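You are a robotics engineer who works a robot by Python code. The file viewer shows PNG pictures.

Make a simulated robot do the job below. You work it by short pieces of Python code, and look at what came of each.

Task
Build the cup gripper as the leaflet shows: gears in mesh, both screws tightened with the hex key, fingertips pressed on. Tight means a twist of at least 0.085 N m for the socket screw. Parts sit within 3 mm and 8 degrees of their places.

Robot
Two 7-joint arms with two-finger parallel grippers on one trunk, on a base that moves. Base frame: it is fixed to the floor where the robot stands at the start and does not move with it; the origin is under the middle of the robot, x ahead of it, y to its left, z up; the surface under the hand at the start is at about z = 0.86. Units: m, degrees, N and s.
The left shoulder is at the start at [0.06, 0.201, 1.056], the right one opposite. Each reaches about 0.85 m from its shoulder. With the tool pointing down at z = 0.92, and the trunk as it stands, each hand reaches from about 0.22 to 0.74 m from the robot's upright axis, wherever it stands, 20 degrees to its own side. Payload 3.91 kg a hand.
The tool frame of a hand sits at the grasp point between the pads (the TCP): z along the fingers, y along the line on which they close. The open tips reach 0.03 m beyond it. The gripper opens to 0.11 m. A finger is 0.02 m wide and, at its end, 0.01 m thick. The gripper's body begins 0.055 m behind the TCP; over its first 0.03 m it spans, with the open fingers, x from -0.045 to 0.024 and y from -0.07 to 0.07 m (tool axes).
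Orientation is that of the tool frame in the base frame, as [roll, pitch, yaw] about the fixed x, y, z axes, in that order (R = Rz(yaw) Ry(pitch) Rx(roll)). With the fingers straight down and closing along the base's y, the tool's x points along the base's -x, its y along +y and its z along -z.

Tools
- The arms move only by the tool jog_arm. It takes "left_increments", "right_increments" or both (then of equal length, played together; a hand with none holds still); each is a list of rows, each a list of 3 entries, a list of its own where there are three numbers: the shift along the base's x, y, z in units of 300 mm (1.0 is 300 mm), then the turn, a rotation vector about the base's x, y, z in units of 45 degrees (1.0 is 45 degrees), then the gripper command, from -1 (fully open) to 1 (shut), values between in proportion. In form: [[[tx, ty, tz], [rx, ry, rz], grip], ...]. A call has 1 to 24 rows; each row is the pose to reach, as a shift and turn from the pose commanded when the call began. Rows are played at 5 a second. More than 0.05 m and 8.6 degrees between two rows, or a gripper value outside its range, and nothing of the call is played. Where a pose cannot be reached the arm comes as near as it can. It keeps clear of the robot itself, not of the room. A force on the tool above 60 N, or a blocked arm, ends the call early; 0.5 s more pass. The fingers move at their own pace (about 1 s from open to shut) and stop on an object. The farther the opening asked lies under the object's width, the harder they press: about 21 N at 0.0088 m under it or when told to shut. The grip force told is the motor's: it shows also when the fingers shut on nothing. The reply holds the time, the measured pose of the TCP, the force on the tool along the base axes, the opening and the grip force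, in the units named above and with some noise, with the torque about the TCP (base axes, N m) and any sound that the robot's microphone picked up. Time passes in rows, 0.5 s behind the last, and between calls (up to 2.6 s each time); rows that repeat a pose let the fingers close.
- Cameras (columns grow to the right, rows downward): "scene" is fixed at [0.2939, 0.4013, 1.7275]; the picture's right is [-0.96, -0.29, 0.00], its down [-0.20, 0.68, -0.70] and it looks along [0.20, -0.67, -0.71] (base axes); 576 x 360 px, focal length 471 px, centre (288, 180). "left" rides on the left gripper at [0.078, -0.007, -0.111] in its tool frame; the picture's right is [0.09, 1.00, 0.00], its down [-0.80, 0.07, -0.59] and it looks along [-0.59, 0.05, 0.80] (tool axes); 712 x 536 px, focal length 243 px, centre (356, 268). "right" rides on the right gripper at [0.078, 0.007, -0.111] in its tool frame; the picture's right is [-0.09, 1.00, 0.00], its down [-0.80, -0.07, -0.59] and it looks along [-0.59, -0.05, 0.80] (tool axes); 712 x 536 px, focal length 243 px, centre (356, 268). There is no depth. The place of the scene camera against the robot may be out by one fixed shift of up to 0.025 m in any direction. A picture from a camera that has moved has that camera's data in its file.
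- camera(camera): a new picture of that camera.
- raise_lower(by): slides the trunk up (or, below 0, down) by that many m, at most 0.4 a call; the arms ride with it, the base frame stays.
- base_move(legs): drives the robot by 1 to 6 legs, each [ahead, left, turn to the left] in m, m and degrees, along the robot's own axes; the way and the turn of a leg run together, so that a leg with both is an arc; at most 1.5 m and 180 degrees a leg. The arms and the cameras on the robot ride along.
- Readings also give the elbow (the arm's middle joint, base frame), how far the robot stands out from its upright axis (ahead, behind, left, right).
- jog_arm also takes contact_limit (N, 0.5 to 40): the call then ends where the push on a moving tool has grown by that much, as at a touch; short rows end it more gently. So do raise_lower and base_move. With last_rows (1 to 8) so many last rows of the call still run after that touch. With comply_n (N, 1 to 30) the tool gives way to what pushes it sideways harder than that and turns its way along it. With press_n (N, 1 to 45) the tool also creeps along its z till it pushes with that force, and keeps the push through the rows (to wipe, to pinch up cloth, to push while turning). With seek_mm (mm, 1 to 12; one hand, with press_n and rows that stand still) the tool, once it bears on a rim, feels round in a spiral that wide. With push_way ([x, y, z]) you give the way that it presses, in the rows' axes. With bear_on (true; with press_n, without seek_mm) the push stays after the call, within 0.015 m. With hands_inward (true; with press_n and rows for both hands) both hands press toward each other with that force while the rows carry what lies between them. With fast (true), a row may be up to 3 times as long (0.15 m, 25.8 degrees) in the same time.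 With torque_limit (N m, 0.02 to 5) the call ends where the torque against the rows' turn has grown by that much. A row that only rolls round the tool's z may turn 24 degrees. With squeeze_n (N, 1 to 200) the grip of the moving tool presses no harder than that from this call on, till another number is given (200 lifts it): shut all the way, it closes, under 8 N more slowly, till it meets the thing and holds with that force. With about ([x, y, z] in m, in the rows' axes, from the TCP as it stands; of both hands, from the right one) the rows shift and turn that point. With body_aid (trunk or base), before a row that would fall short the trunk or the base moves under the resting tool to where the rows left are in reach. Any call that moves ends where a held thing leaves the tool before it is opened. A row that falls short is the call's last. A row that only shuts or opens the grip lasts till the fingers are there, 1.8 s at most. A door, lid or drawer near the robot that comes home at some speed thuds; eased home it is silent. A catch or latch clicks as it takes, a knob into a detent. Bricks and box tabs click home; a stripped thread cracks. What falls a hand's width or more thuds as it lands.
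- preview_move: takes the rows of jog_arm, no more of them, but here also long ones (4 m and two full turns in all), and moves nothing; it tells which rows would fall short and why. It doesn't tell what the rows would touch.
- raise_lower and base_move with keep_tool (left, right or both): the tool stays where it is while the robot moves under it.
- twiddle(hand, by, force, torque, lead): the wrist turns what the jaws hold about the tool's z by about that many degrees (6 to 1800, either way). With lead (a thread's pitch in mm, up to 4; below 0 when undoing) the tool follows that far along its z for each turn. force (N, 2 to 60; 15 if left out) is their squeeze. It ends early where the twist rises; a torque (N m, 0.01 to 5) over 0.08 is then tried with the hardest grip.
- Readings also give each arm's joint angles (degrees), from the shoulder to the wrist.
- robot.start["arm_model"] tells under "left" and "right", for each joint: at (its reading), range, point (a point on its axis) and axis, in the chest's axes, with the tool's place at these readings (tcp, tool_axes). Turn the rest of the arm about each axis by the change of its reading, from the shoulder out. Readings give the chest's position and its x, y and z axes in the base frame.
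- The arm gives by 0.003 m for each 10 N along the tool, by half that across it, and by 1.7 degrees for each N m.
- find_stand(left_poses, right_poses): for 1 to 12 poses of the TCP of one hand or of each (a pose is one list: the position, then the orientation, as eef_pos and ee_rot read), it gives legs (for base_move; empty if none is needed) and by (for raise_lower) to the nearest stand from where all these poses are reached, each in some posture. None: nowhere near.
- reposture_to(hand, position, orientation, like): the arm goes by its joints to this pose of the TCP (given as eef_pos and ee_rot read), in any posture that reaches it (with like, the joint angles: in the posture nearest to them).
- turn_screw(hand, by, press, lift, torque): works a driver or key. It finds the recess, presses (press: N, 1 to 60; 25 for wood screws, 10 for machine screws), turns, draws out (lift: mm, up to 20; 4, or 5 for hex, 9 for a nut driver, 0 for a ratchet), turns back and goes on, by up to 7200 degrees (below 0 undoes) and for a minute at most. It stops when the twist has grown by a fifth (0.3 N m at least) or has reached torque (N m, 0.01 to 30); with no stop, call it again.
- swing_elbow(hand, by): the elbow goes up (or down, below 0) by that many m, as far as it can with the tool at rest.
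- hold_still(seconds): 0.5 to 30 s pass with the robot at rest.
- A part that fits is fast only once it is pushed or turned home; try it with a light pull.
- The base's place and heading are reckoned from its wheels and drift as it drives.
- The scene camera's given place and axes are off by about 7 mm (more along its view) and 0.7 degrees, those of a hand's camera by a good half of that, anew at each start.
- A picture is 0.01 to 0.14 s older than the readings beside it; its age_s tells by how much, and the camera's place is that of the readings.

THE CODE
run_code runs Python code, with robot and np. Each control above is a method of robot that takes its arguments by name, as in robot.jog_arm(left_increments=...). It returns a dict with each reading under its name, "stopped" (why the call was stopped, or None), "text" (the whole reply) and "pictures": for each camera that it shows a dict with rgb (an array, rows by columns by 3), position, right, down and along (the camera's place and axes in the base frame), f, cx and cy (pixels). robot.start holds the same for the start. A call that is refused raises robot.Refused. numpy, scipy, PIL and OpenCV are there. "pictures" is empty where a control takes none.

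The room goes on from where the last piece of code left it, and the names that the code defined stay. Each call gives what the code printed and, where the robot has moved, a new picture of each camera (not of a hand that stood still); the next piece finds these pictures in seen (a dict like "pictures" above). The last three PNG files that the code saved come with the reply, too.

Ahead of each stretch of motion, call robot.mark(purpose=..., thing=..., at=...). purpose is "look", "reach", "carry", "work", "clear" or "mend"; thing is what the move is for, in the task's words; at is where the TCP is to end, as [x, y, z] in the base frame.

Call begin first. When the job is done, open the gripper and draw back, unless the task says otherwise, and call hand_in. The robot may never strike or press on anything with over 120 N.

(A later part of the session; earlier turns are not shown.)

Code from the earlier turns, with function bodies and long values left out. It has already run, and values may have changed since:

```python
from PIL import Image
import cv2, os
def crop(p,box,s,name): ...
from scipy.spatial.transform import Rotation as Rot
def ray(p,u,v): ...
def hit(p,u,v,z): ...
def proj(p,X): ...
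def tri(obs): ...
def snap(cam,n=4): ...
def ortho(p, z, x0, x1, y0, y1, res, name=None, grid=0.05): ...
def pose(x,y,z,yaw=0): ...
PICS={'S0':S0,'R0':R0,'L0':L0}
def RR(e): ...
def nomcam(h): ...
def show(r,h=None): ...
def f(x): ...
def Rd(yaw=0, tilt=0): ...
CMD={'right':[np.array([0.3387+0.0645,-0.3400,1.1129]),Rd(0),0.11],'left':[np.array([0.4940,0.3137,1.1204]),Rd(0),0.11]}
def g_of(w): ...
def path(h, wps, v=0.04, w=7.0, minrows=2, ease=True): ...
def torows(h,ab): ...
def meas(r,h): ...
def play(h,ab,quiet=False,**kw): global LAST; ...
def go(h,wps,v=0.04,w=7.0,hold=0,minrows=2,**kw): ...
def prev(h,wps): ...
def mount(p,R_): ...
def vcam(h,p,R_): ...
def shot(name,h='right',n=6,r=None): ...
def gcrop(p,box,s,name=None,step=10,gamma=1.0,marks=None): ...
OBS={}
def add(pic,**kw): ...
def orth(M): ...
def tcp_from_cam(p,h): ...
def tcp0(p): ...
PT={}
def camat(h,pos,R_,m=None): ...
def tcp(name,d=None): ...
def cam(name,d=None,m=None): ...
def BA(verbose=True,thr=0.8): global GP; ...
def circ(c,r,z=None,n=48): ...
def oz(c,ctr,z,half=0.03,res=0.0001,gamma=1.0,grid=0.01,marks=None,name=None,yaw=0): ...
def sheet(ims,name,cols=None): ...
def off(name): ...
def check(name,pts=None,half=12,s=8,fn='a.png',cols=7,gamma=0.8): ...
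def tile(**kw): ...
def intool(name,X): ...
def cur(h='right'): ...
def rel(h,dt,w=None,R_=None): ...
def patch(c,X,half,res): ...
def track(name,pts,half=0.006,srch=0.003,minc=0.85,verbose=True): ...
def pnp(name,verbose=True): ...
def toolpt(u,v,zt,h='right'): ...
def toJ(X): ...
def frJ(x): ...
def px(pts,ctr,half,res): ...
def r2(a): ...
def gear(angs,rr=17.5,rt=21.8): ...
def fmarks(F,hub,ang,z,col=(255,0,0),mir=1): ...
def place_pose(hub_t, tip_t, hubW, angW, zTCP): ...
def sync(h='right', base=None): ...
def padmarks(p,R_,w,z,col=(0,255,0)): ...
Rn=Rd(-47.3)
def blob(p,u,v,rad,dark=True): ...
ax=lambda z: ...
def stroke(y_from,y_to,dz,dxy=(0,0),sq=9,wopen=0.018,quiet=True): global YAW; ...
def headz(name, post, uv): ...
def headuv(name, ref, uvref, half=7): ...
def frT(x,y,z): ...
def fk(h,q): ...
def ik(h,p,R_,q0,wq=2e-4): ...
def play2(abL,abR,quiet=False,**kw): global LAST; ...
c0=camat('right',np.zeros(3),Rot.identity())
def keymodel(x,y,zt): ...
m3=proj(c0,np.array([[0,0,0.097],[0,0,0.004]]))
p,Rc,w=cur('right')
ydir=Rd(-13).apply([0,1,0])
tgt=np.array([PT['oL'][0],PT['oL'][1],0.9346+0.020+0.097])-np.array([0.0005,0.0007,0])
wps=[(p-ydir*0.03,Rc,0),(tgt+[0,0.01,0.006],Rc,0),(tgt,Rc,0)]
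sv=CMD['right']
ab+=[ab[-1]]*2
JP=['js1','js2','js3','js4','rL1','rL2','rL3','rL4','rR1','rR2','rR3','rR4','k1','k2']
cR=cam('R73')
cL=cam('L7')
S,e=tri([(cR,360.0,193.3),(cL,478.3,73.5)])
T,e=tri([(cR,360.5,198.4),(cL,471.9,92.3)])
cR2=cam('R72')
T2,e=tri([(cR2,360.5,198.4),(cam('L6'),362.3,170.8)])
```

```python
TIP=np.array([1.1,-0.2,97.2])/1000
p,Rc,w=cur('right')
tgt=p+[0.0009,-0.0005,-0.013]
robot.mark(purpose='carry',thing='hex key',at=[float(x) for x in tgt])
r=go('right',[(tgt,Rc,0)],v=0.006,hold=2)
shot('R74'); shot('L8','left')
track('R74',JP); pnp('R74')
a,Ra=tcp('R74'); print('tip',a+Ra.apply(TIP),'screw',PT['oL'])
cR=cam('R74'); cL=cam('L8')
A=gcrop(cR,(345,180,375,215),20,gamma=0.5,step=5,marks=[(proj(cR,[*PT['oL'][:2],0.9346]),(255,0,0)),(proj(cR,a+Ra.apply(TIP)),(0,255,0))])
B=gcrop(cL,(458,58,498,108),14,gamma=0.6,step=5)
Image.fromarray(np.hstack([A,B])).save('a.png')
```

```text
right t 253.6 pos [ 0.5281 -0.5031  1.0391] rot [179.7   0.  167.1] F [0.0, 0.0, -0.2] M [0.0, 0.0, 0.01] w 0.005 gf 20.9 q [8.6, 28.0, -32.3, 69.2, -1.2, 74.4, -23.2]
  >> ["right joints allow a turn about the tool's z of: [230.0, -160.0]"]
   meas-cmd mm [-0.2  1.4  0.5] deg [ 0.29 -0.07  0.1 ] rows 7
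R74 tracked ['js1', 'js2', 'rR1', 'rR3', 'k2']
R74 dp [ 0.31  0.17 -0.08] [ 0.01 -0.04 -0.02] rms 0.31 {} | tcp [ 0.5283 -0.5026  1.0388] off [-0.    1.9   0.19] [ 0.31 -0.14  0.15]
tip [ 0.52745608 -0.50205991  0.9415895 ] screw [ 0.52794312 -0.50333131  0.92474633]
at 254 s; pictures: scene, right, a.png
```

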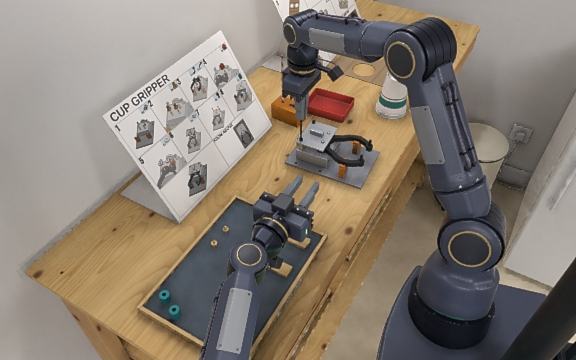

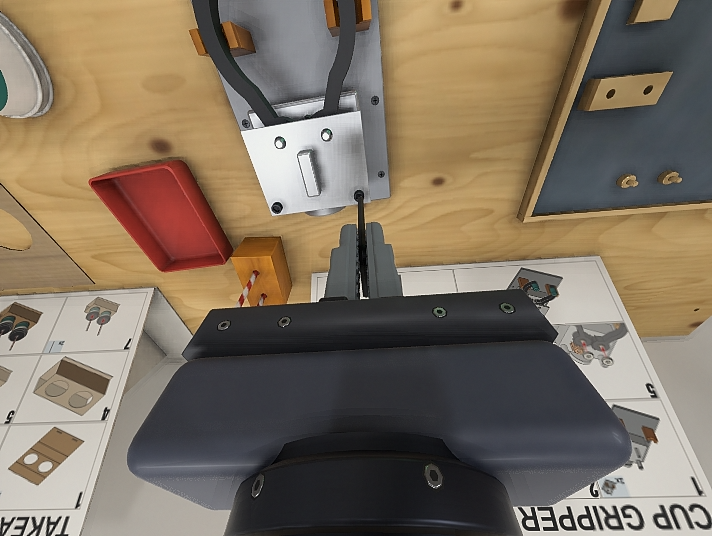

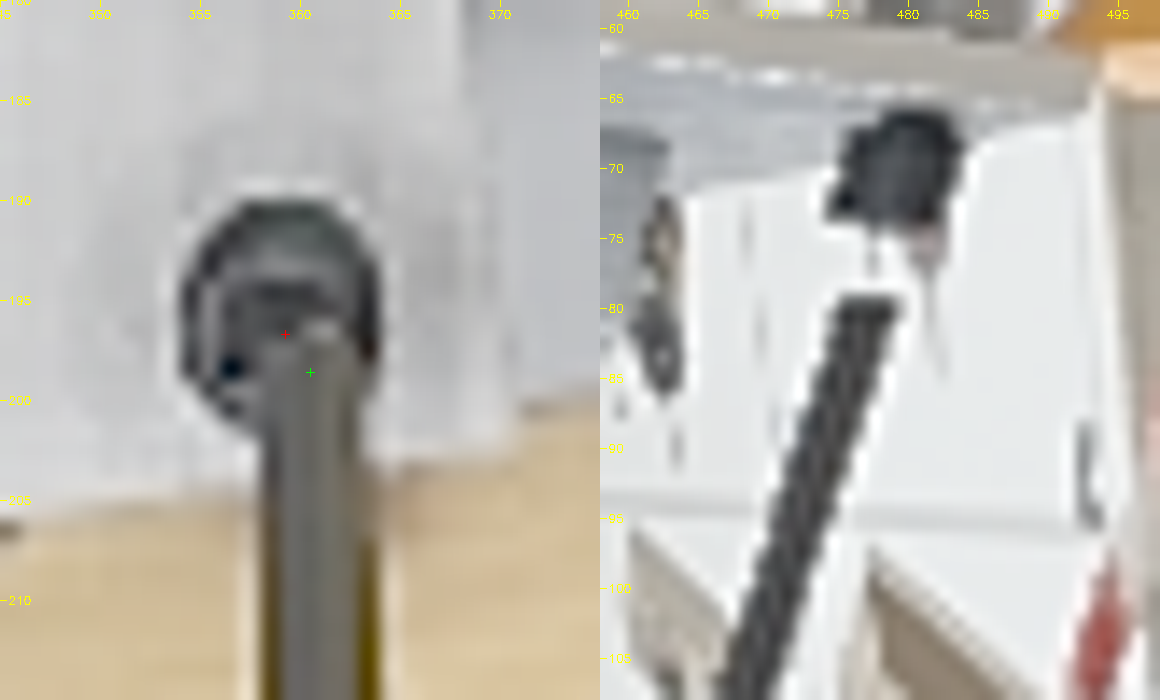

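```python
p,Rc,w=cur('right')
tgt=p+[0.0001,-0.0009,-0.0015]
robot.mark(purpose='work',thing='left socket screw',at=[float(tgt[0]),float(tgt[1]),float(tgt[2]-0.009)])
r=play('right',[(tgt,Rc,0)]*2)
shot('R75'); track('R75',JP); pnp('R75')
a,Ra=tcp('R75'); d=(a+Ra.apply(TIP)-[*PT['oL'][:2],0.9346])*1e3; print('tip-screw',d)
if np.hypot(d[0],d[1])<1.4 and 3<d[2]<9:
    r=robot.turn_screw(hand='right',by=900,press=10,lift=5,torque=0.14); LAST=r
    print(r['text'])
```

```text
right t 254.2 pos [ 0.5286 -0.5034  1.0371] rot [179.7   0.  167.1] F [0.1, -0.3, 0.4] M [0.0, -0.01, -0.01] w 0.005 gf 21.1 q [8.7, 28.1, -32.3, 69.3, -1.1, 74.2, -23.3]
  >> ["right joints allow a turn about the tool's z of: [230.0, -160.0]"]
   meas-cmd mm [ 0.2  2.  -0. ] deg [ 0.29 -0.07  0.1 ] rows 2
R75 tracked ['js1', 'js2', 'rR1', 'rR3', 'k2']
R75 dp [-0.43  0.02  0.25] [ 0.    0.02 -0.01] rms 0.32 {'rR3': [-0.3, -0.8]} | tcp [ 0.5284 -0.5031  1.0375] off [-0.06  2.37  0.44] [ 0.27 -0.08  0.09]
tip-screw [-0.53930473  0.76652232  5.73661224]
t: 302.7
left_eef_pos: [0.4544, -0.2357, 1.0365]
left_ee_rot: [-145.6, 89.8, 111.4]
left_wrist_force: [0.3, -0.3, 0.9]
left_mean force: [-0.04, -0.1, 0.05]
left_moment: [0.05, -0.02, 0.02]
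left_grip_width: 0.0276
left_gripper_force: 0.0
left_joint angles: [13.9, 92.4, 74.0, 94.2, -17.3, 22.0, -78.6]
left_elbow: [0.4519, 0.2726, 1.0174]
right_eef_pos: [0.5276, -0.5036, 1.0328]
right_ee_rot: [179.1, 1.9, 173.2]
right_wrist_force: [-0.5, -0.3, 5.1]
right_mean force: [0.03, -0.47, 4.91]
right_moment: [0.04, 0.04, -0.03]
right_grip_width: 0.005
right_gripper_force: 20.8
right_joint angles: [13.1, 26.2, -25.7, 71.3, -3.6, 71.7, -28.1]
right_elbow: [0.2698, -0.3388, 1.3325]
trunk travel left (down, up): [-0.5, 0.09]
robot x, y, heading: [0.0622, 0.0031, -0.1]
stands out: [0.509, 0.287, 0.33, 0.563]
chest position: [0.0668, -0.0004, 1.0558]
chest axes: [[1.0, 0.0, -0.0019], [0.0, 1.0, 0.0008], [0.0019, -0.0008, 1.0]]
turned: 0.0
stopped: the bit has found no recess
at 303 s; pictures: scene, right
```

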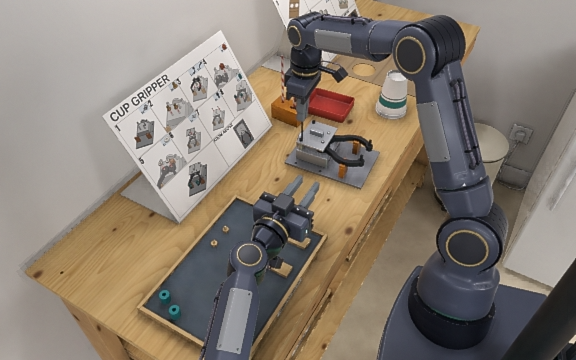

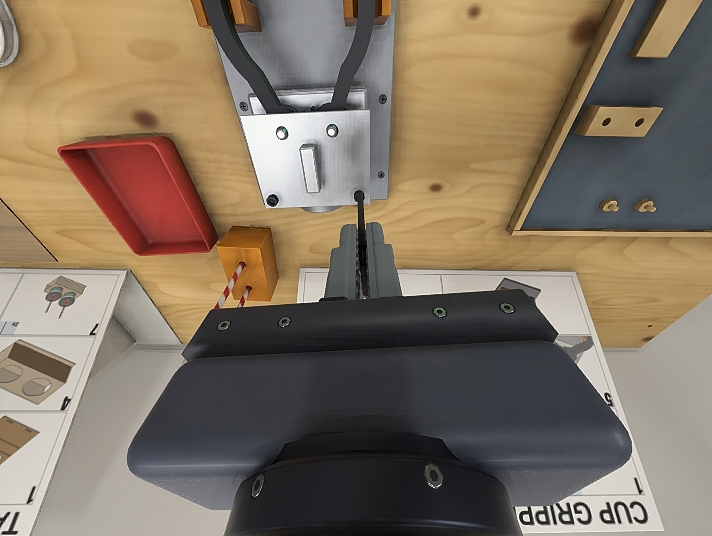

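```python
pm,Rm=meas(r,'right')
CMD['right']=[pm.copy(),Rm,0.0]
shot('R76',n=10); shot('L9','left',n=10)
track('R76',JP); pnp('R76')
a,Ra=tcp('R76'); print('tip-screw',(a+Ra.apply(TIP)-[*PT['oL'][:2],0.9346])*1e3, Ra.apply([0,0,1]))
cR=cam('R76'); cL=cam('L9')
A=gcrop(cR,(345,180,375,215),20,gamma=0.5,step=5,marks=[(proj(cR,[*PT['oL'][:2],0.9346]),(255,0,0)),(proj(cR,a+Ra.apply(TIP)),(0,255,0))])
B=gcrop(cL,(458,58,498,108),14,gamma=0.6,step=5)
Image.fromarray(np.hstack([A,B])).save('a.png')
A=gcrop(cam('R75'),(335,180,395,305),6,gamma=0.5); B=gcrop(cR,(335,180,395,305),6,gamma=0.5)
C=gcrop(cam('L8'),(425,55,495,180),6,gamma=0.7); D=gcrop(cL,(425,55,495,180),6,gamma=0.7)
Image.fromarray(np.hstack([A,B,C,D])).save('b.png')
```

```text
R76 tracked ['js1', 'js2', 'js3', 'k1', 'k2']
R76 dp [-0.1   0.24  0.43] [0.04 0.03 0.02] rms 0.14 {} | tcp [ 0.5264 -0.5037  1.0333] off [-1.17 -0.05  0.48] [ 0.03 -0.02  0.04]
tip-screw [0.78152165 0.79704627 1.50997101] [ 0.03509981  0.01220366 -0.9993093 ]
at 303 s; pictures: a.png, b.png
```

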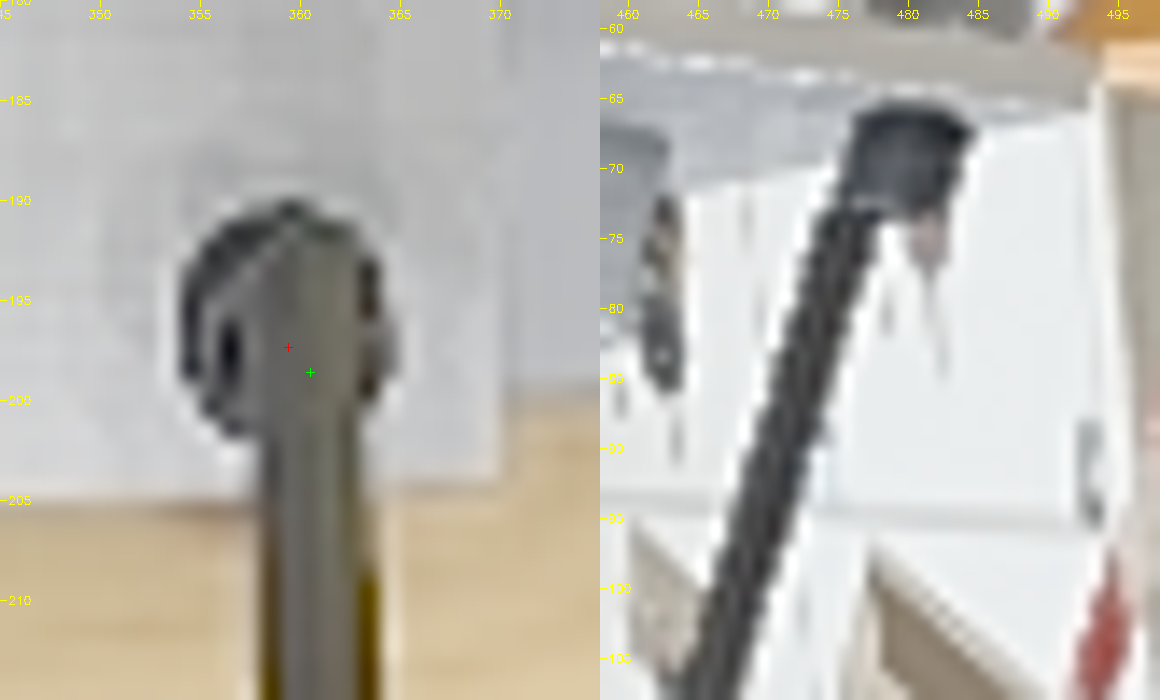

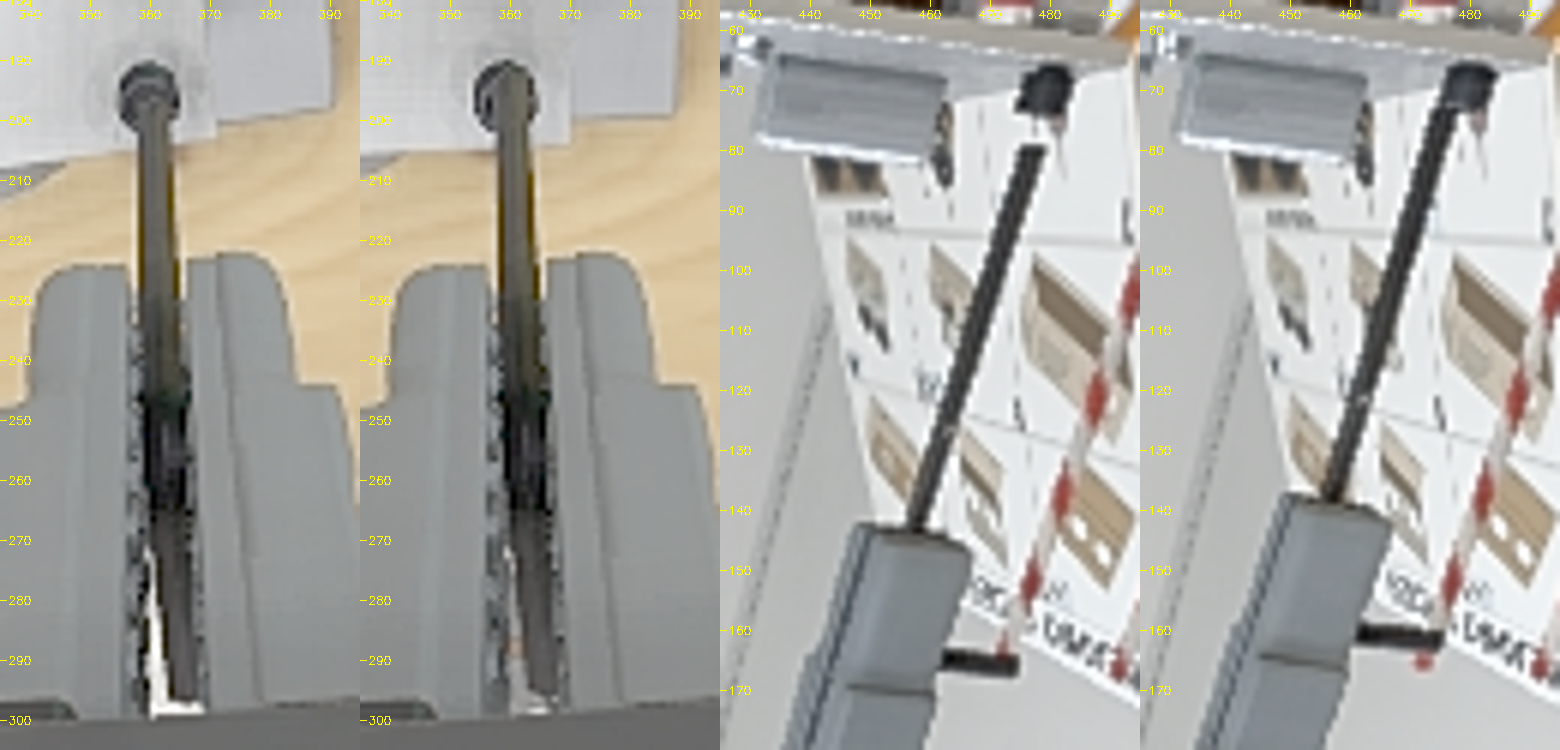

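```python
def darkline(c,v0,v1,ufun,hw=6,thr=None):
    g=c['rgb'].astype(float).mean(2); out=[]
    for v in range(v0,v1):
        u0=int(round(ufun(v+.5))); us=np.arange(u0-hw,u0+hw+1); row=g[v,us]
        i=hw+int(np.argmin(row[hw-2:hw+3]))-2
        lo=np.median(row[max(i-1,0):i+2])
        def edge(dirn):
            bg=row[0:2].mean() if dirn<0 else row[-2:].mean()
            if bg<lo+60: return None
            t=(bg+lo)/2; j=i
            while 0<=j+dirn<len(row) and row[j+dirn]<t: j+=dirn
            if not 0<=j+dirn<len(row): return None
            return us[j]+.5+dirn*(t-row[j])/(row[j+dirn]-row[j])
        a_,b_=edge(-1),edge(1)
        if a_ is not None and b_ is not None: out.append((v+.5,(a_+b_)/2,b_-a_))
    out=np.array(out); k=np.ones(len(out),bool)
    for it in range(4):
        co=np.polyfit(out[k,0],out[k,1],1); e=out[:,1]-np.polyval(co,out[:,0]); k=np.abs(e)<max(0.25,1.5*e[k].std())
    return co,k.sum(),np.median(out[:,2])
def plane(c,co,v0,v1):
    o,d0=ray(c,np.polyval(co,v0),v0); _,d1=ray(c,np.polyval(co,v1),v1); n=np.cross(d0,d1); return o,n/np.linalg.norm(n)
def keyaxis(nR,nL,fL,vL=(82,138)):
    cR,cL=cam(nR),cam(nL)
    coR,kR,wR=darkline(cR,205,221,lambda v:360.6+(v-205)*0.035); coL,kL,wL=darkline(cL,*vL,fL)
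    o1,n1=plane(cR,coR,205,221); o2,n2=plane(cL,coL,*vL)
    print('R',np.round(np.polyval(coR,[200,221]),2),kR,round(wR,1),'L',np.round(np.polyval(coL,[73.5,138]),2),kL,round(wL,1))
    f=lambda z: np.r_[np.linalg.solve(np.array([n1[:2],n2[:2]]),[n1@o1-n1[2]*z,n2@o2-n2[2]*z]),z]
    return f
f=keyaxis('R74','L8',lambda v:477-(v-79.3)*0.297)
for z in (0.9416,1.009): print(f(z), intool('R74',f(z))*1e3)
f=keyaxis('R76','L9',lambda v:475.7-(v-73)*0.283,(78,135))
for z in (0.936,1.003): print(f(z), intool('R76',f(z))*1e3)
print(toolpt(360.5,193.8,97))
for n in ('oL','oR'):
    print(n,[np.round(proj(cam('L9'),[*PT[n][:2],z]),1) for z in (0.9282,0.9346)])
A=gcrop(cam('L7'),(468,58,494,84),26,gamma=0.6,step=5); B=gcrop(cam('L9'),(468,58,494,84),26,gamma=0.6,step=5)
Image.fromarray(np.hstack([A,B])).save('a.png')
```

```text
R [360.85 361.25] 16 6.1 L [479.12 458.92] 50 4.2
[ 0.52705909 -0.50165594  0.9416    ] [ 1.57690207  0.10557864 97.19072775]
[ 0.52653435 -0.50218008  1.009     ] [ 1.89572126 -0.13353898 29.78782545]
R [360.66 361.14] 14 6.1 L [475.95 456.81] 49 4.4
[ 0.52385651 -0.50154619  0.936     ] [ 6.05153171  0.20865213 97.15108279]
[ 0.52427909 -0.50299603  1.003     ] [ 3.22214886 -0.09312011 30.19449886]
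[ 5.6190553   0.16020187 97.        ]
oL [array([482.3,  64.5]), array([480.1,  71.8])]
oR [array([460.9,  69.4]), array([459.3,  75.3])]
at 303 s; pictures: a.png
```

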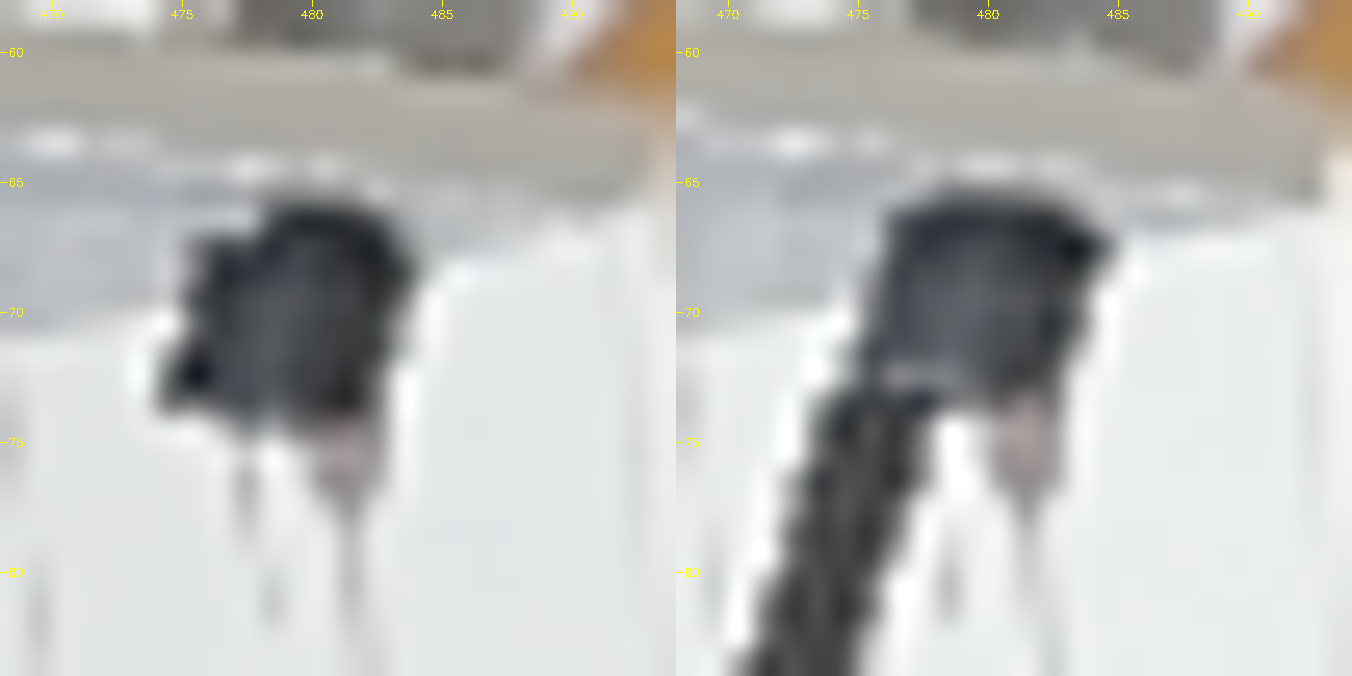

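```python
names=[n for n in PICS if n.startswith('R') and n[1:].isdigit() and int(n[1:])>=55]
ims=[]
for n in names:
    c=cam(n)
    for post in ('oL','oR'):
        X=np.array([*PT[post][:2],0.9355]); d=np.linalg.norm(X-c['position']); q=proj(c,X)
        if d<0.185 and 20<q[0]<690 and 20<q[1]<500:
            u,v=int(q[0]),int(q[1]); im=gcrop(c,(u-14,v-14,u+14,v+14),10,gamma=0.5,step=100); cv2.putText(im,n+post,(5,270),0,0.6,(255,0,0),1); ims.append(im)
print(len(ims))
while len(ims)%6: ims.append(np.zeros_like(ims[0]))
Image.fromarray(np.vstack([np.hstack(ims[i:i+6]) for i in range(0,len(ims),6)])).save('a.png')
```

```text
18
at 303 s; pictures: a.png
```

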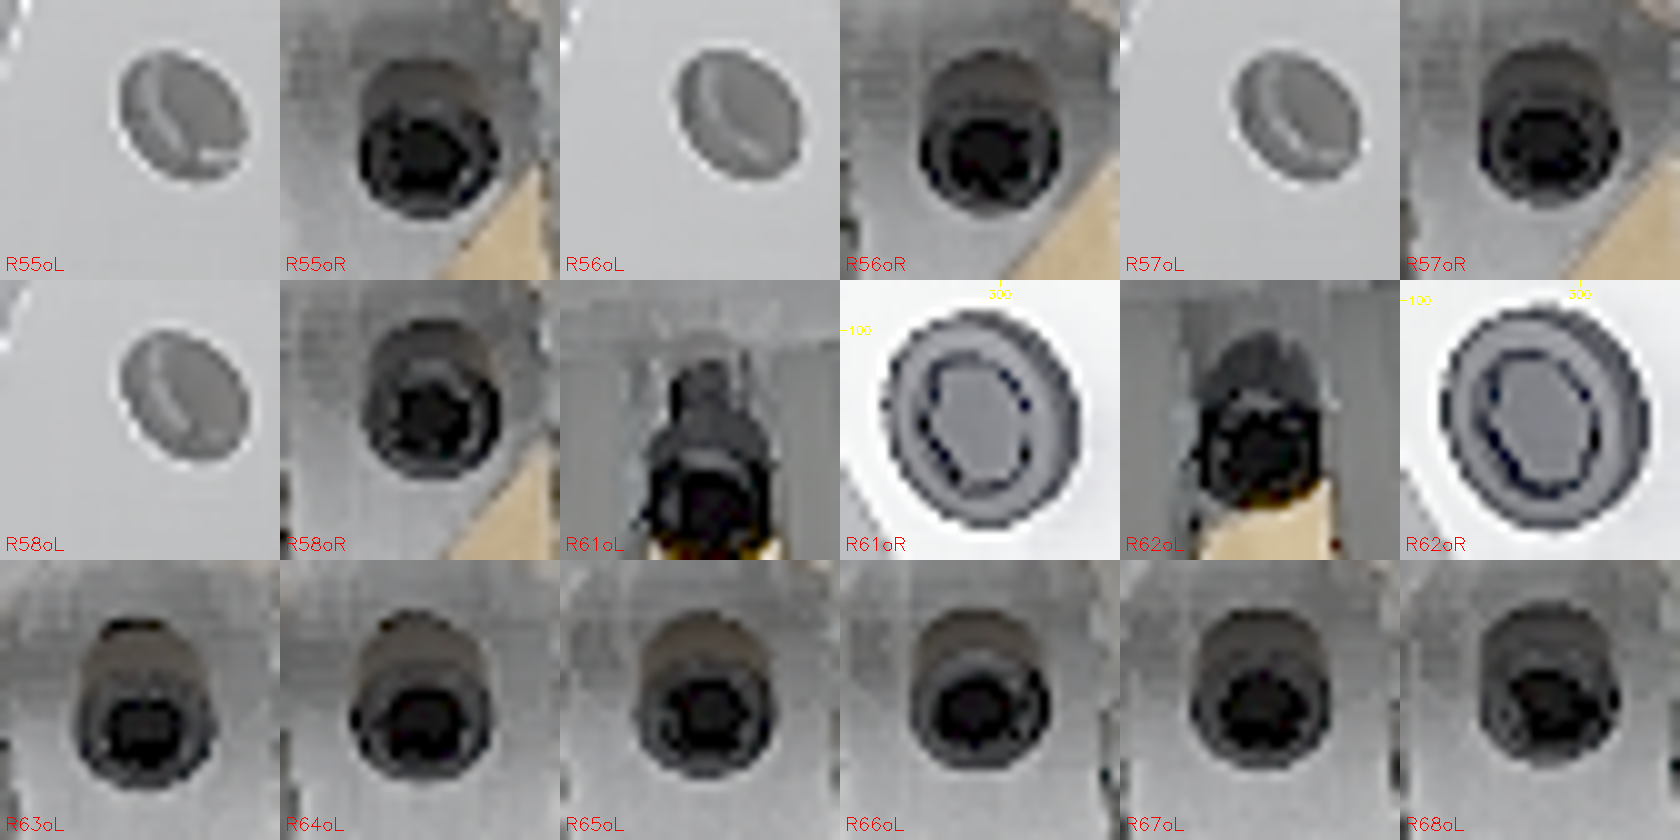

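```python
TIP=np.array([4.8,0.2,99.3])/1000
KAX=np.array([0.044,0.003,1.0]); KAX/=np.linalg.norm(KAX)   # key axis (downwards) in tool
def Rkey(yaw):
    # tool orientation with the key upright
    ax=np.cross(KAX,[0,0,1]); s=np.linalg.norm(ax)
    return Rd(yaw)*Rot.from_rotvec(ax/s*np.arcsin(s))
print(Rkey(-7).apply(KAX))
a,Ra=tcp('R76'); tipnow=a+Ra.apply(TIP); print('tip now',tipnow,(tipnow[:2]-PT['oL'][:2])*1e3, 'axis',Ra.apply(KAX))
pm,Rm=cur('right')
yaw=-6.8
Rn=Rkey(yaw); print('turn',np.degrees((Rn*Rm.inv()).as_rotvec()))
dt=np.array([0.0029,-0.0011,0.0035])
tgt=pm+Rm.apply(TIP)+dt-Rn.apply(TIP); print('tcp shift',(tgt-pm)*1e3)
robot.mark(purpose='mend',thing='hex key',at=[float(x) for x in tgt])
ab=[(pm+[0,0,0.0025],Rm,0)]
sv=CMD['right']; CMD['right']=list(ab[0]); ab+=path('right',[(tgt,Rn,0)],v=0.002,ease=False); CMD['right']=sv
ab+=[ab[-1]]*2
r=play('right',ab)
def keylook(nR,nL,post='oL',zh=0.9338):
    shot(nR,n=8); shot(nL,'left',n=8); track(nR,JP); pnp(nR)
    a,Ra=tcp(nR); t=a+Ra.apply(TIP); print('tip-screw',np.round((t-[*PT[post][:2],zh])*1e3,2),'axis',np.round(Ra.apply(KAX),4))
    cR=cam(nR); cL=cam(nL); q=proj(cL,[*PT[post][:2],zh]); u,v=int(q[0]),int(q[1])
    A=gcrop(cR,(345,180,375,215),20,gamma=0.5,step=5,marks=[(proj(cR,[*PT[post][:2],zh]),(255,0,0)),(proj(cR,t),(0,255,0))])
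    B=gcrop(cL,(u-18,v-10,u+12,v+25),20,gamma=0.6,step=5)
    Image.fromarray(np.hstack([A,B])).save('a.png')
keylook('R77','L10')
f=keyaxis('R77','L10',lambda v:478.4-(v-73.5)*0.29,(80,135))
for z in (0.936,1.003): print(f(z), intool('R77',f(z))*1e3)
```

```text
[ 2.02466705e-17  1.20746878e-16 -1.00000000e+00]
tip now [ 0.52517305 -0.50167589  0.93389426] [-2.77006882  1.65542338] axis [-0.00820983  0.02034244 -0.99975936]
Traceback (most recent call last):
  File "code104", line 10, in <module>
    pm,Rm=cur('right')
    ^^^^^
ValueError: too many values to unpack (expected 2)
at 303 s; pictures: none, as the robot has not moved
```

```python
pm,Rm,_=cur('right')
yaw=-6.8
Rn=Rkey(yaw); print('turn',np.degrees((Rn*Rm.inv()).as_rotvec()))
dt=np.array([0.0028,-0.0014,0.0035])
tgt=pm+Rm.apply(TIP)+dt-Rn.apply(TIP); print('tcp shift',(tgt-pm)*1e3)
robot.mark(purpose='mend',thing='hex key',at=[float(x) for x in tgt])
ab=[(pm+[0,0,0.0025],Rm,0)]
sv=CMD['right']; CMD['right']=list(ab[0]); ab+=path('right',[(tgt,Rn,0)],v=0.002,ease=False); CMD['right']=sv
ab+=[ab[-1]]*2
r=play('right',ab)
def keylook(nR,nL,post='oL',zh=0.9338):
    shot(nR,n=8); shot(nL,'left',n=8); track(nR,JP); pnp(nR)
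    a,Ra=tcp(nR); t=a+Ra.apply(TIP); print('tip-screw',np.round((t-[*PT[post][:2],zh])*1e3,2),'axis',np.round(Ra.apply(KAX),4))
    cR=cam(nR); cL=cam(nL); q=proj(cL,[*PT[post][:2],zh]); u,v=int(q[0]),int(q[1])
    A=gcrop(cR,(345,180,375,215),20,gamma=0.5,step=5,marks=[(proj(cR,[*PT[post][:2],zh]),(255,0,0)),(proj(cR,t),(0,255,0))])
    B=gcrop(cL,(u-18,v-10,u+12,v+25),20,gamma=0.6,step=5)
    Image.fromarray(np.hstack([A,B])).save('a.png')
keylook('R77','L10')
f=keyaxis('R77','L10',lambda v:478.4-(v-73.5)*0.29,(80,135))
for z in (0.936,1.003): print(f(z), intool('R77',f(z))*1e3)
```

```text
turn [-1.13687895 -0.48821862 -0.03754919]
tcp shift [1.95234313 0.57187698 3.52599781]
right t 303.8 pos [ 0.5282 -0.5027  1.0339] rot [180.    2.1 173.4] F [0.2, 0.0, -1.0] M [0.01, -0.07, -0.01] w 0.005 gf 21.3 q [14.7, 25.5, -21.9, 71.6, -6.6, 71.2, -25.9]
  >> ["right joints allow a turn about the tool's z of: [230.0, -160.0]"]
   meas-cmd mm [-1.4  0.3 -2.4] deg [0.22 0.4  0.2 ] rows 5
R77 tracked ['js1', 'js2', 'js3', 'k2']
R77 dp [ 0.17  0.12 -0.  ] [ 0.01 -0.01 -0.04] rms 0.11 {} | tcp [ 0.5284 -0.5029  1.034 ] off [-1.13  0.13 -2.33] [0.19 0.34 0.13]
tip-screw [-0.54  0.71  0.78] axis [-0.0059  0.0032 -1.    ]
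R [360.56 361.16] 16 6.1 L [477.81 458.61] 52 4.4
[ 0.52616391 -0.50260098  0.936     ] [5.98219522e+00 7.74183622e-02 9.78370749e+01]
[ 0.52666607 -0.50276482  1.003     ] [ 2.93410522 -0.05828892 30.90449887]
at 304 s; pictures: scene, a.png
```

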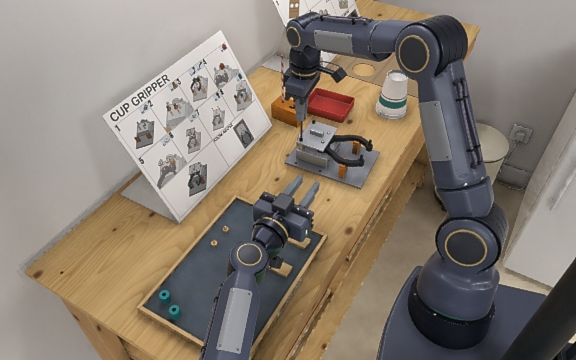

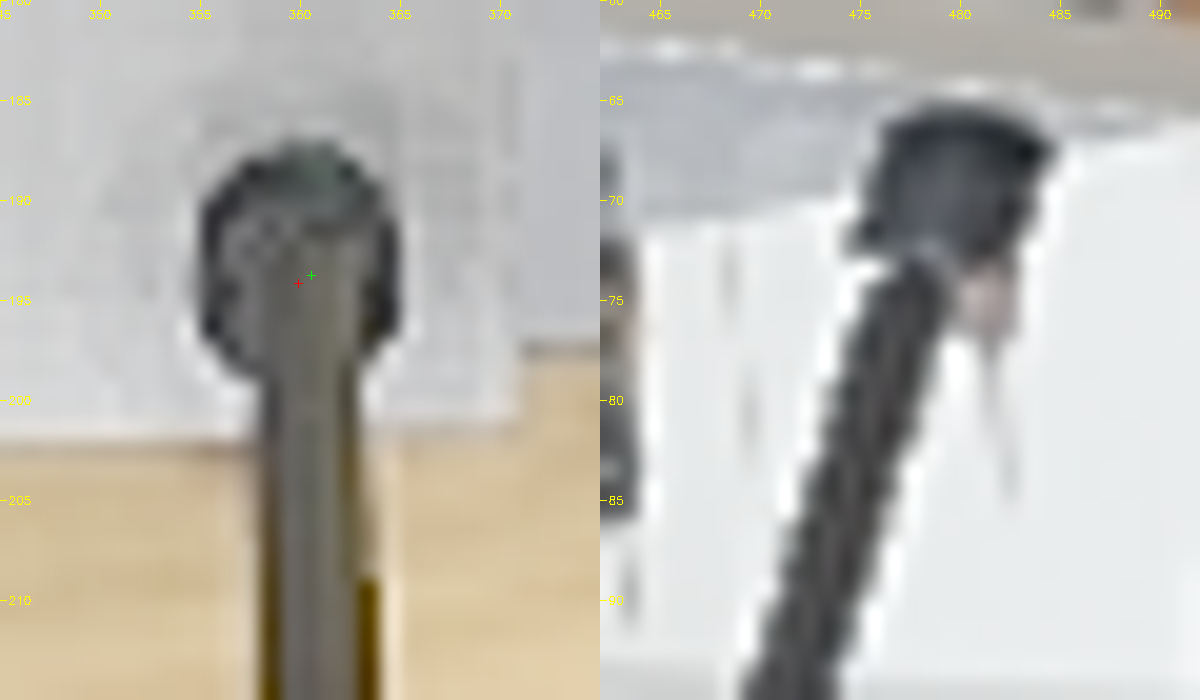

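```python
a,Ra=tcp('R77'); CMD['right']=[a.copy(),Ra,0.0]
def keymove(d,yaw=None,n=3):
    p,Rc,_=cur('right'); Rn=Rc if yaw is None else Rkey(yaw)
    tgt=p+Rc.apply(TIP)+np.array(d)/1000-Rn.apply(TIP)
    return play('right',[(tgt,Rn,0)]*n)
r=keymove((0.55,-0.55,0.0),n=2)
keylook('R78','L11')
f=keyaxis('R78','L11',lambda v:478.4-(v-73.5)*0.29,(80,135))
```

```text
right t 304.3 pos [ 0.5297 -0.504   1.0344] rot [180.    2.1 173.4] F [-1.0, 0.1, 0.0] M [0.01, -0.02, 0.03] w 0.005 gf 21.2 q [14.9, 25.7, -21.9, 71.1, -6.5, 71.4, -26.0]
  >> ["right joints allow a turn about the tool's z of: [230.0, -160.0]"]
   meas-cmd mm [ 0.7 -0.6  0.4] deg [0.03 0.06 0.08] rows 2
R78 tracked ['js1', 'js2', 'js3', 'k2']
R78 dp [-0.03  0.13  0.08] [ 0.01  0.   -0.05] rms 0.13 {} | tcp [ 0.5298 -0.5041  1.0339] off [ 0.85 -0.64 -0.08] [ 0.01  0.02 -0.02]
tip-screw [ 0.83 -0.45  0.71] axis [-0.0062  0.0035 -1.    ]
R [360.57 361.17] 16 6.1 L [478.72 459.54] 48 4.3
at 304 s; pictures: scene, a.png
```

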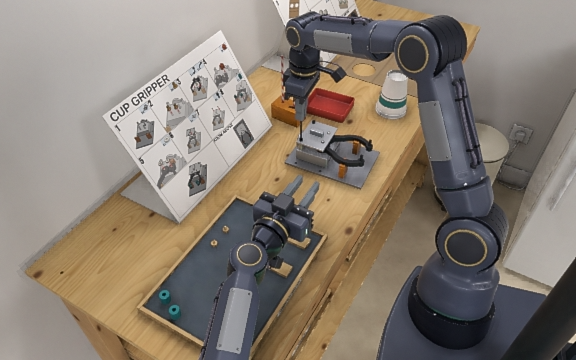

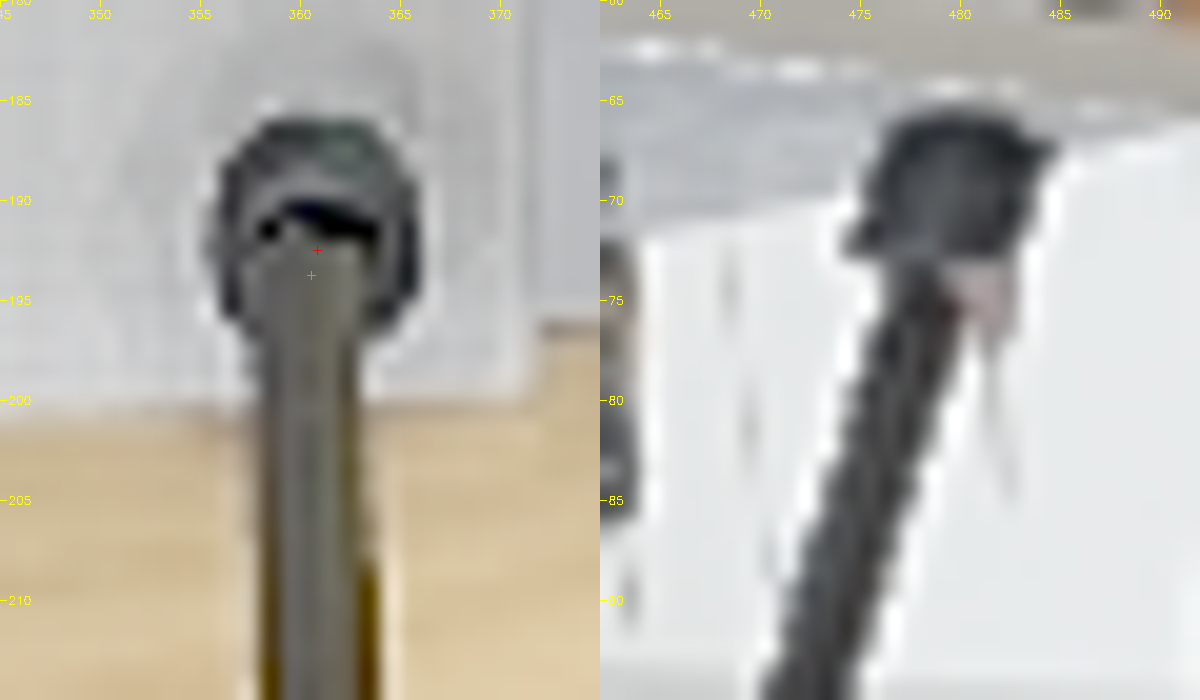

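```python
def keyrows(angs,d=(0,0,0)):
    p,Rc,_=cur('right'); t=p+Rc.apply(TIP)+np.array(d)/1000; ab=[]
    for a_ in angs:
        Rn=Rot.from_euler('z',-a_,degrees=True)*Rc; ab.append((t-Rn.apply(TIP),Rn,0.0))
    return ab
p,Rc,_=cur('right')
robot.mark(purpose='work',thing='left socket screw',at=[float(p[0]),float(p[1]),float(p[2]-0.004)])
ab=keyrows([0,0,0]+list(np.arange(1,19)*3.6),d=(-0.35,0.3,0))
try:
    r=play('right',ab,press_n=4,push_way=[0,0,-1],torque_limit=0.07)
except robot.Refused as e:
    print('refused',e); r=play('right',ab,press_n=4,torque_limit=0.07)
print(r['text'])
keylook('R79','L12')
```

```text
right t 308.9 pos [ 0.5281 -0.5046  1.0288] rot [179.8   2.5 108.5] F [1.0, -0.2, 5.0] M [-0.06, -0.04, 0.03] w 0.005 gf 21.0 q [6.1, 27.9, -35.1, 72.2, -1.9, 69.9, 35.8]
  >> ["right joints allow a turn about the tool's z of: [170.0, -220.0]"]
   meas-cmd mm [ 0.3 -0.7 -5.2] deg [-0.25 -0.32 -0.02] rows 21
t: 308.9
left_eef_pos: [0.4535, -0.2361, 1.0359]
left_ee_rot: [-144.1, 89.8, 112.9]
left_wrist_force: [-0.2, 0.1, -0.4]
left_moment: [0.03, 0.0, -0.01]
left_grip_width: 0.0276
left_gripper_force: 0.1
left_joint angles: [13.8, 92.3, 74.0, 94.2, -17.3, 21.9, -78.6]
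left_elbow: [0.4513, 0.2715, 1.0161]
right_eef_pos: [0.5281, -0.5046, 1.0288]
right_ee_rot: [179.8, 2.5, 108.5]
right_wrist_force: [1.0, -0.2, 5.0]
right_moment: [-0.06, -0.04, 0.03]
right_grip_width: 0.005
right_gripper_force: 21.0
right_joint angles: [6.1, 27.9, -35.1, 72.2, -1.9, 69.9, 35.8]
right_elbow: [0.2821, -0.3185, 1.3318]
right joints allow a turn about the tool's z of: [170.0, -220.0]
trunk travel left (down, up): [-0.5, 0.09]
robot x, y, heading: [0.0622, 0.0031, -0.1]
stands out: [0.523, 0.287, 0.33, 0.551]
chest position: [0.0657, -0.0007, 1.0543]
chest axes: [[1.0, 0.0, -0.002], [0.0, 1.0, 0.0007], [0.002, -0.0007, 1.0]]
R79 tracked ['js1', 'js2', 'rL1', 'k2']
R79 dp [-0.38 -0.24 -0.05] [-0.02  0.05  0.08] rms 0.19 {} | tcp [ 0.528  -0.5041  1.0291] off [ 0.17 -0.23 -4.94] [-0.35 -0.25  0.06]
tip-screw [ 0.28 -0.38 -4.16] axis [ 4.9e-03  6.0e-04 -1.0e+00]
at 309 s; pictures: scene, right, a.png
```

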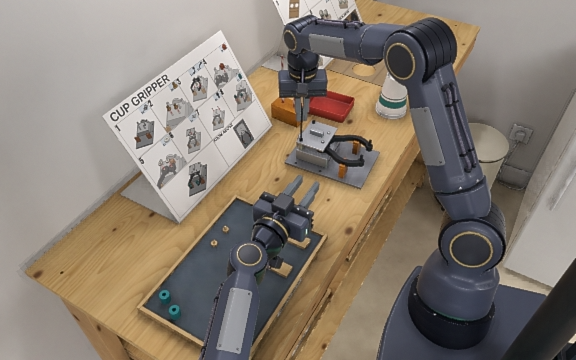

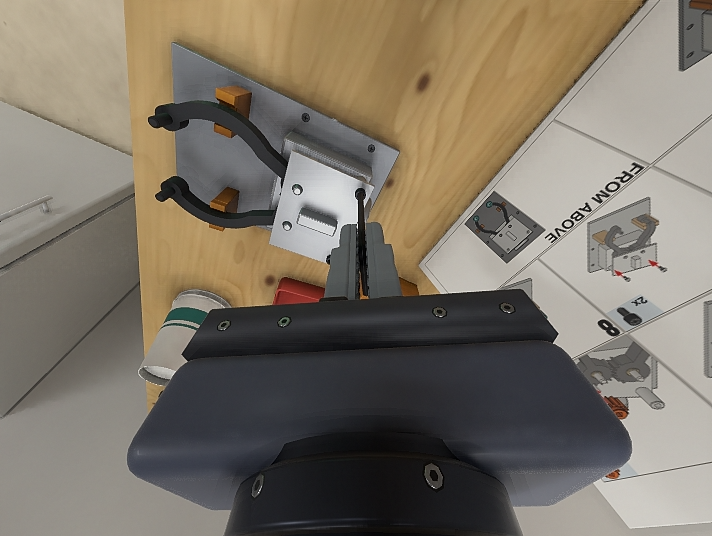

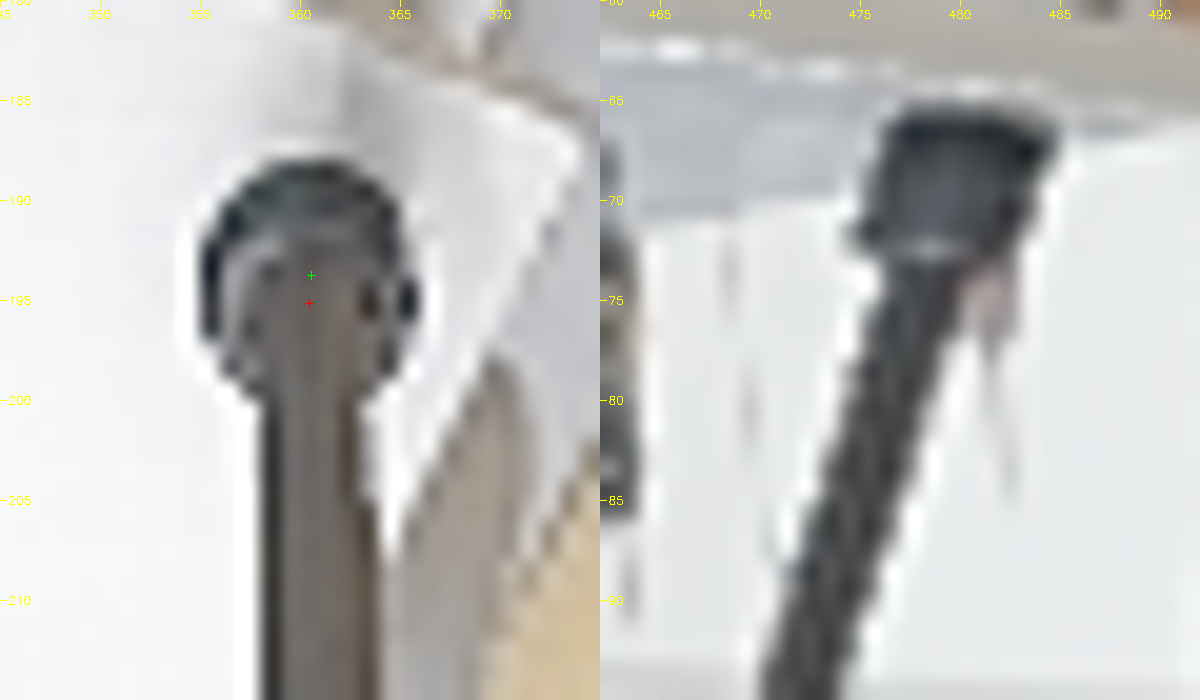

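```python
q=robot.camera(camera='right'); print([k for k in q.keys()]); print(q['text'][:600])
```

```text
['stopped', 'text', 'taken', 'pictures']
taken
at 309 s; pictures: none, as the robot has not moved
```

```python
CMD['right'][0]=CMD['right'][0]+[0,0,-0.005]
def sync(r):
    # resync bookkeeping after a stopped or pressing call
    pm,Rm=meas(r,'right'); CMD['right']=[pm.copy(),Rm,0.0]
r=play('right',keyrows(np.arange(1,25)*4.0),press_n=4,push_way=[0,0,-1],torque_limit=0.06)
print([l for l in r['text'].split('\n') if not l.startswith('left')])
```

```text
right t 314.4 pos [ 0.5273 -0.5044  1.0295] rot [180.    2.6  12.4] F [-0.6, -2.3, 4.1] M [-0.02, 0.05, 0.01] w 0.005 gf 21.4 q [-2.6, 35.5, -54.9, 68.6, 12.1, 76.0, 123.1]
  >> ["right joints allow a turn about the tool's z of: [70.0, -320.0]"]
   meas-cmd mm [ 0.7 -1.4  0.5] deg [-0.12  0.42 -0.12] rows 24
['t: 314.4', 'right_eef_pos: [0.5273, -0.5044, 1.0295]', 'right_ee_rot: [180.0, 2.6, 12.4]', 'right_wrist_force: [-0.6, -2.3, 4.1]', 'right_moment: [-0.02, 0.05, 0.01]', 'right_grip_width: 0.005', 'right_gripper_force: 21.4', 'right_joint angles: [-2.6, 35.5, -54.9, 68.6, 12.1, 76.0, 123.1]', 'right_elbow: [0.3237, -0.2852, 1.3181]', "right joints allow a turn about the tool's z of: [70.0, -320.0]", 'trunk travel left (down, up): [-0.5, 0.09]', 'robot x, y, heading: [0.0622, 0.0031, -0.1]', 'stands out: [0.57, 0.287, 0.33, 0.563]', 'chest position: [0.0658, -0.0009, 1.0542]', 'chest axes: [[1.0, 0.0, -0.0022], [0.0, 1.0, 0.0009], [0.0022, -0.0009, 1.0]]']
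at 314 s; pictures: scene, right
```

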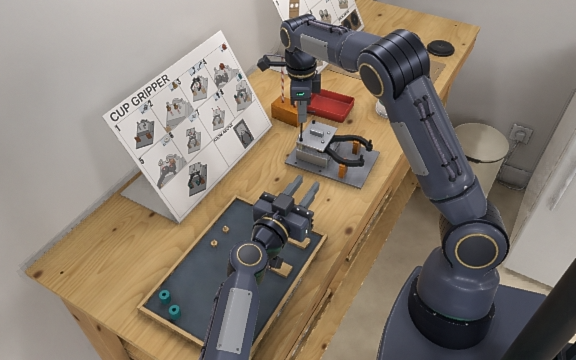

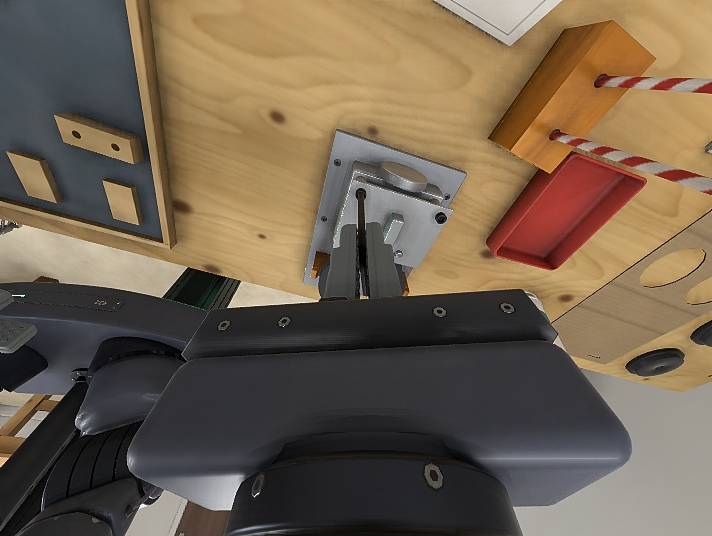

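```python
shot('R80',n=8); shot('L13','left',n=10)
a,Ra=tcp('R80'); t=a+Ra.apply(TIP); print('tip-screw',np.round((t-[*PT['oL'][:2],0.9338])*1e3,2),'axis',np.round(Ra.apply(KAX),4))
ims=[gcrop(cam(n),(468,58,494,88),13,gamma=0.6,step=5) for n in ('L7','L9','L11','L12','L13')]
Image.fromarray(np.hstack(ims)).save('a.png')
A=gcrop(cam('R79'),(340,180,385,305),7,gamma=0.5); B=gcrop(cam('R80'),(340,180,385,305),7,gamma=0.5); C=gcrop(cam('R80'),(345,180,375,215),25,gamma=0.5)
Image.fromarray(np.hstack([A,B,C])).save('b.png')
for n in ('L7','L9','L11','L12','L13'):
    g=PICS[n]['rgb'].astype(float).mean(2); print(n,np.round(g[62:77,482]).astype(int),np.round(g[62:77,475]).astype(int))
```

```text
tip-screw [-0.08 -0.27 -3.02] axis [-5.0e-04 -2.2e-03 -1.0e+00]
L7 [129 128 139 155  46  13  13  19  31  31  63  73  95 115 139] [130 130 155 123 153  85  82  43  66  27   7  67 225 223 215]
L9 [135 136 175 103  22  14  22  30  20  31  56  76 112 118 130] [136 174 136 146 156 166 112  85  74  38  45  27  38  32  32]
L11 [132 134 170 109  32  10  17  24  16  30  66 104 105 118 136] [131 155 136 142 153 164  91  56  67  22  46 183 234 237 124]
L12 [132 133 153  93  23  16  22  31  18  30  64  88 109 117 131] [131 152 140 150 158 167 105  79  72  29  76 218 238 124  70]
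L13 [132 133 172 103  22  16  21  30  19  28  66 111 107 115 126] [133 171 135 144 171 163 109  90  69  39  75 243 187 124  67]
at 314 s; pictures: a.png, b.png
```

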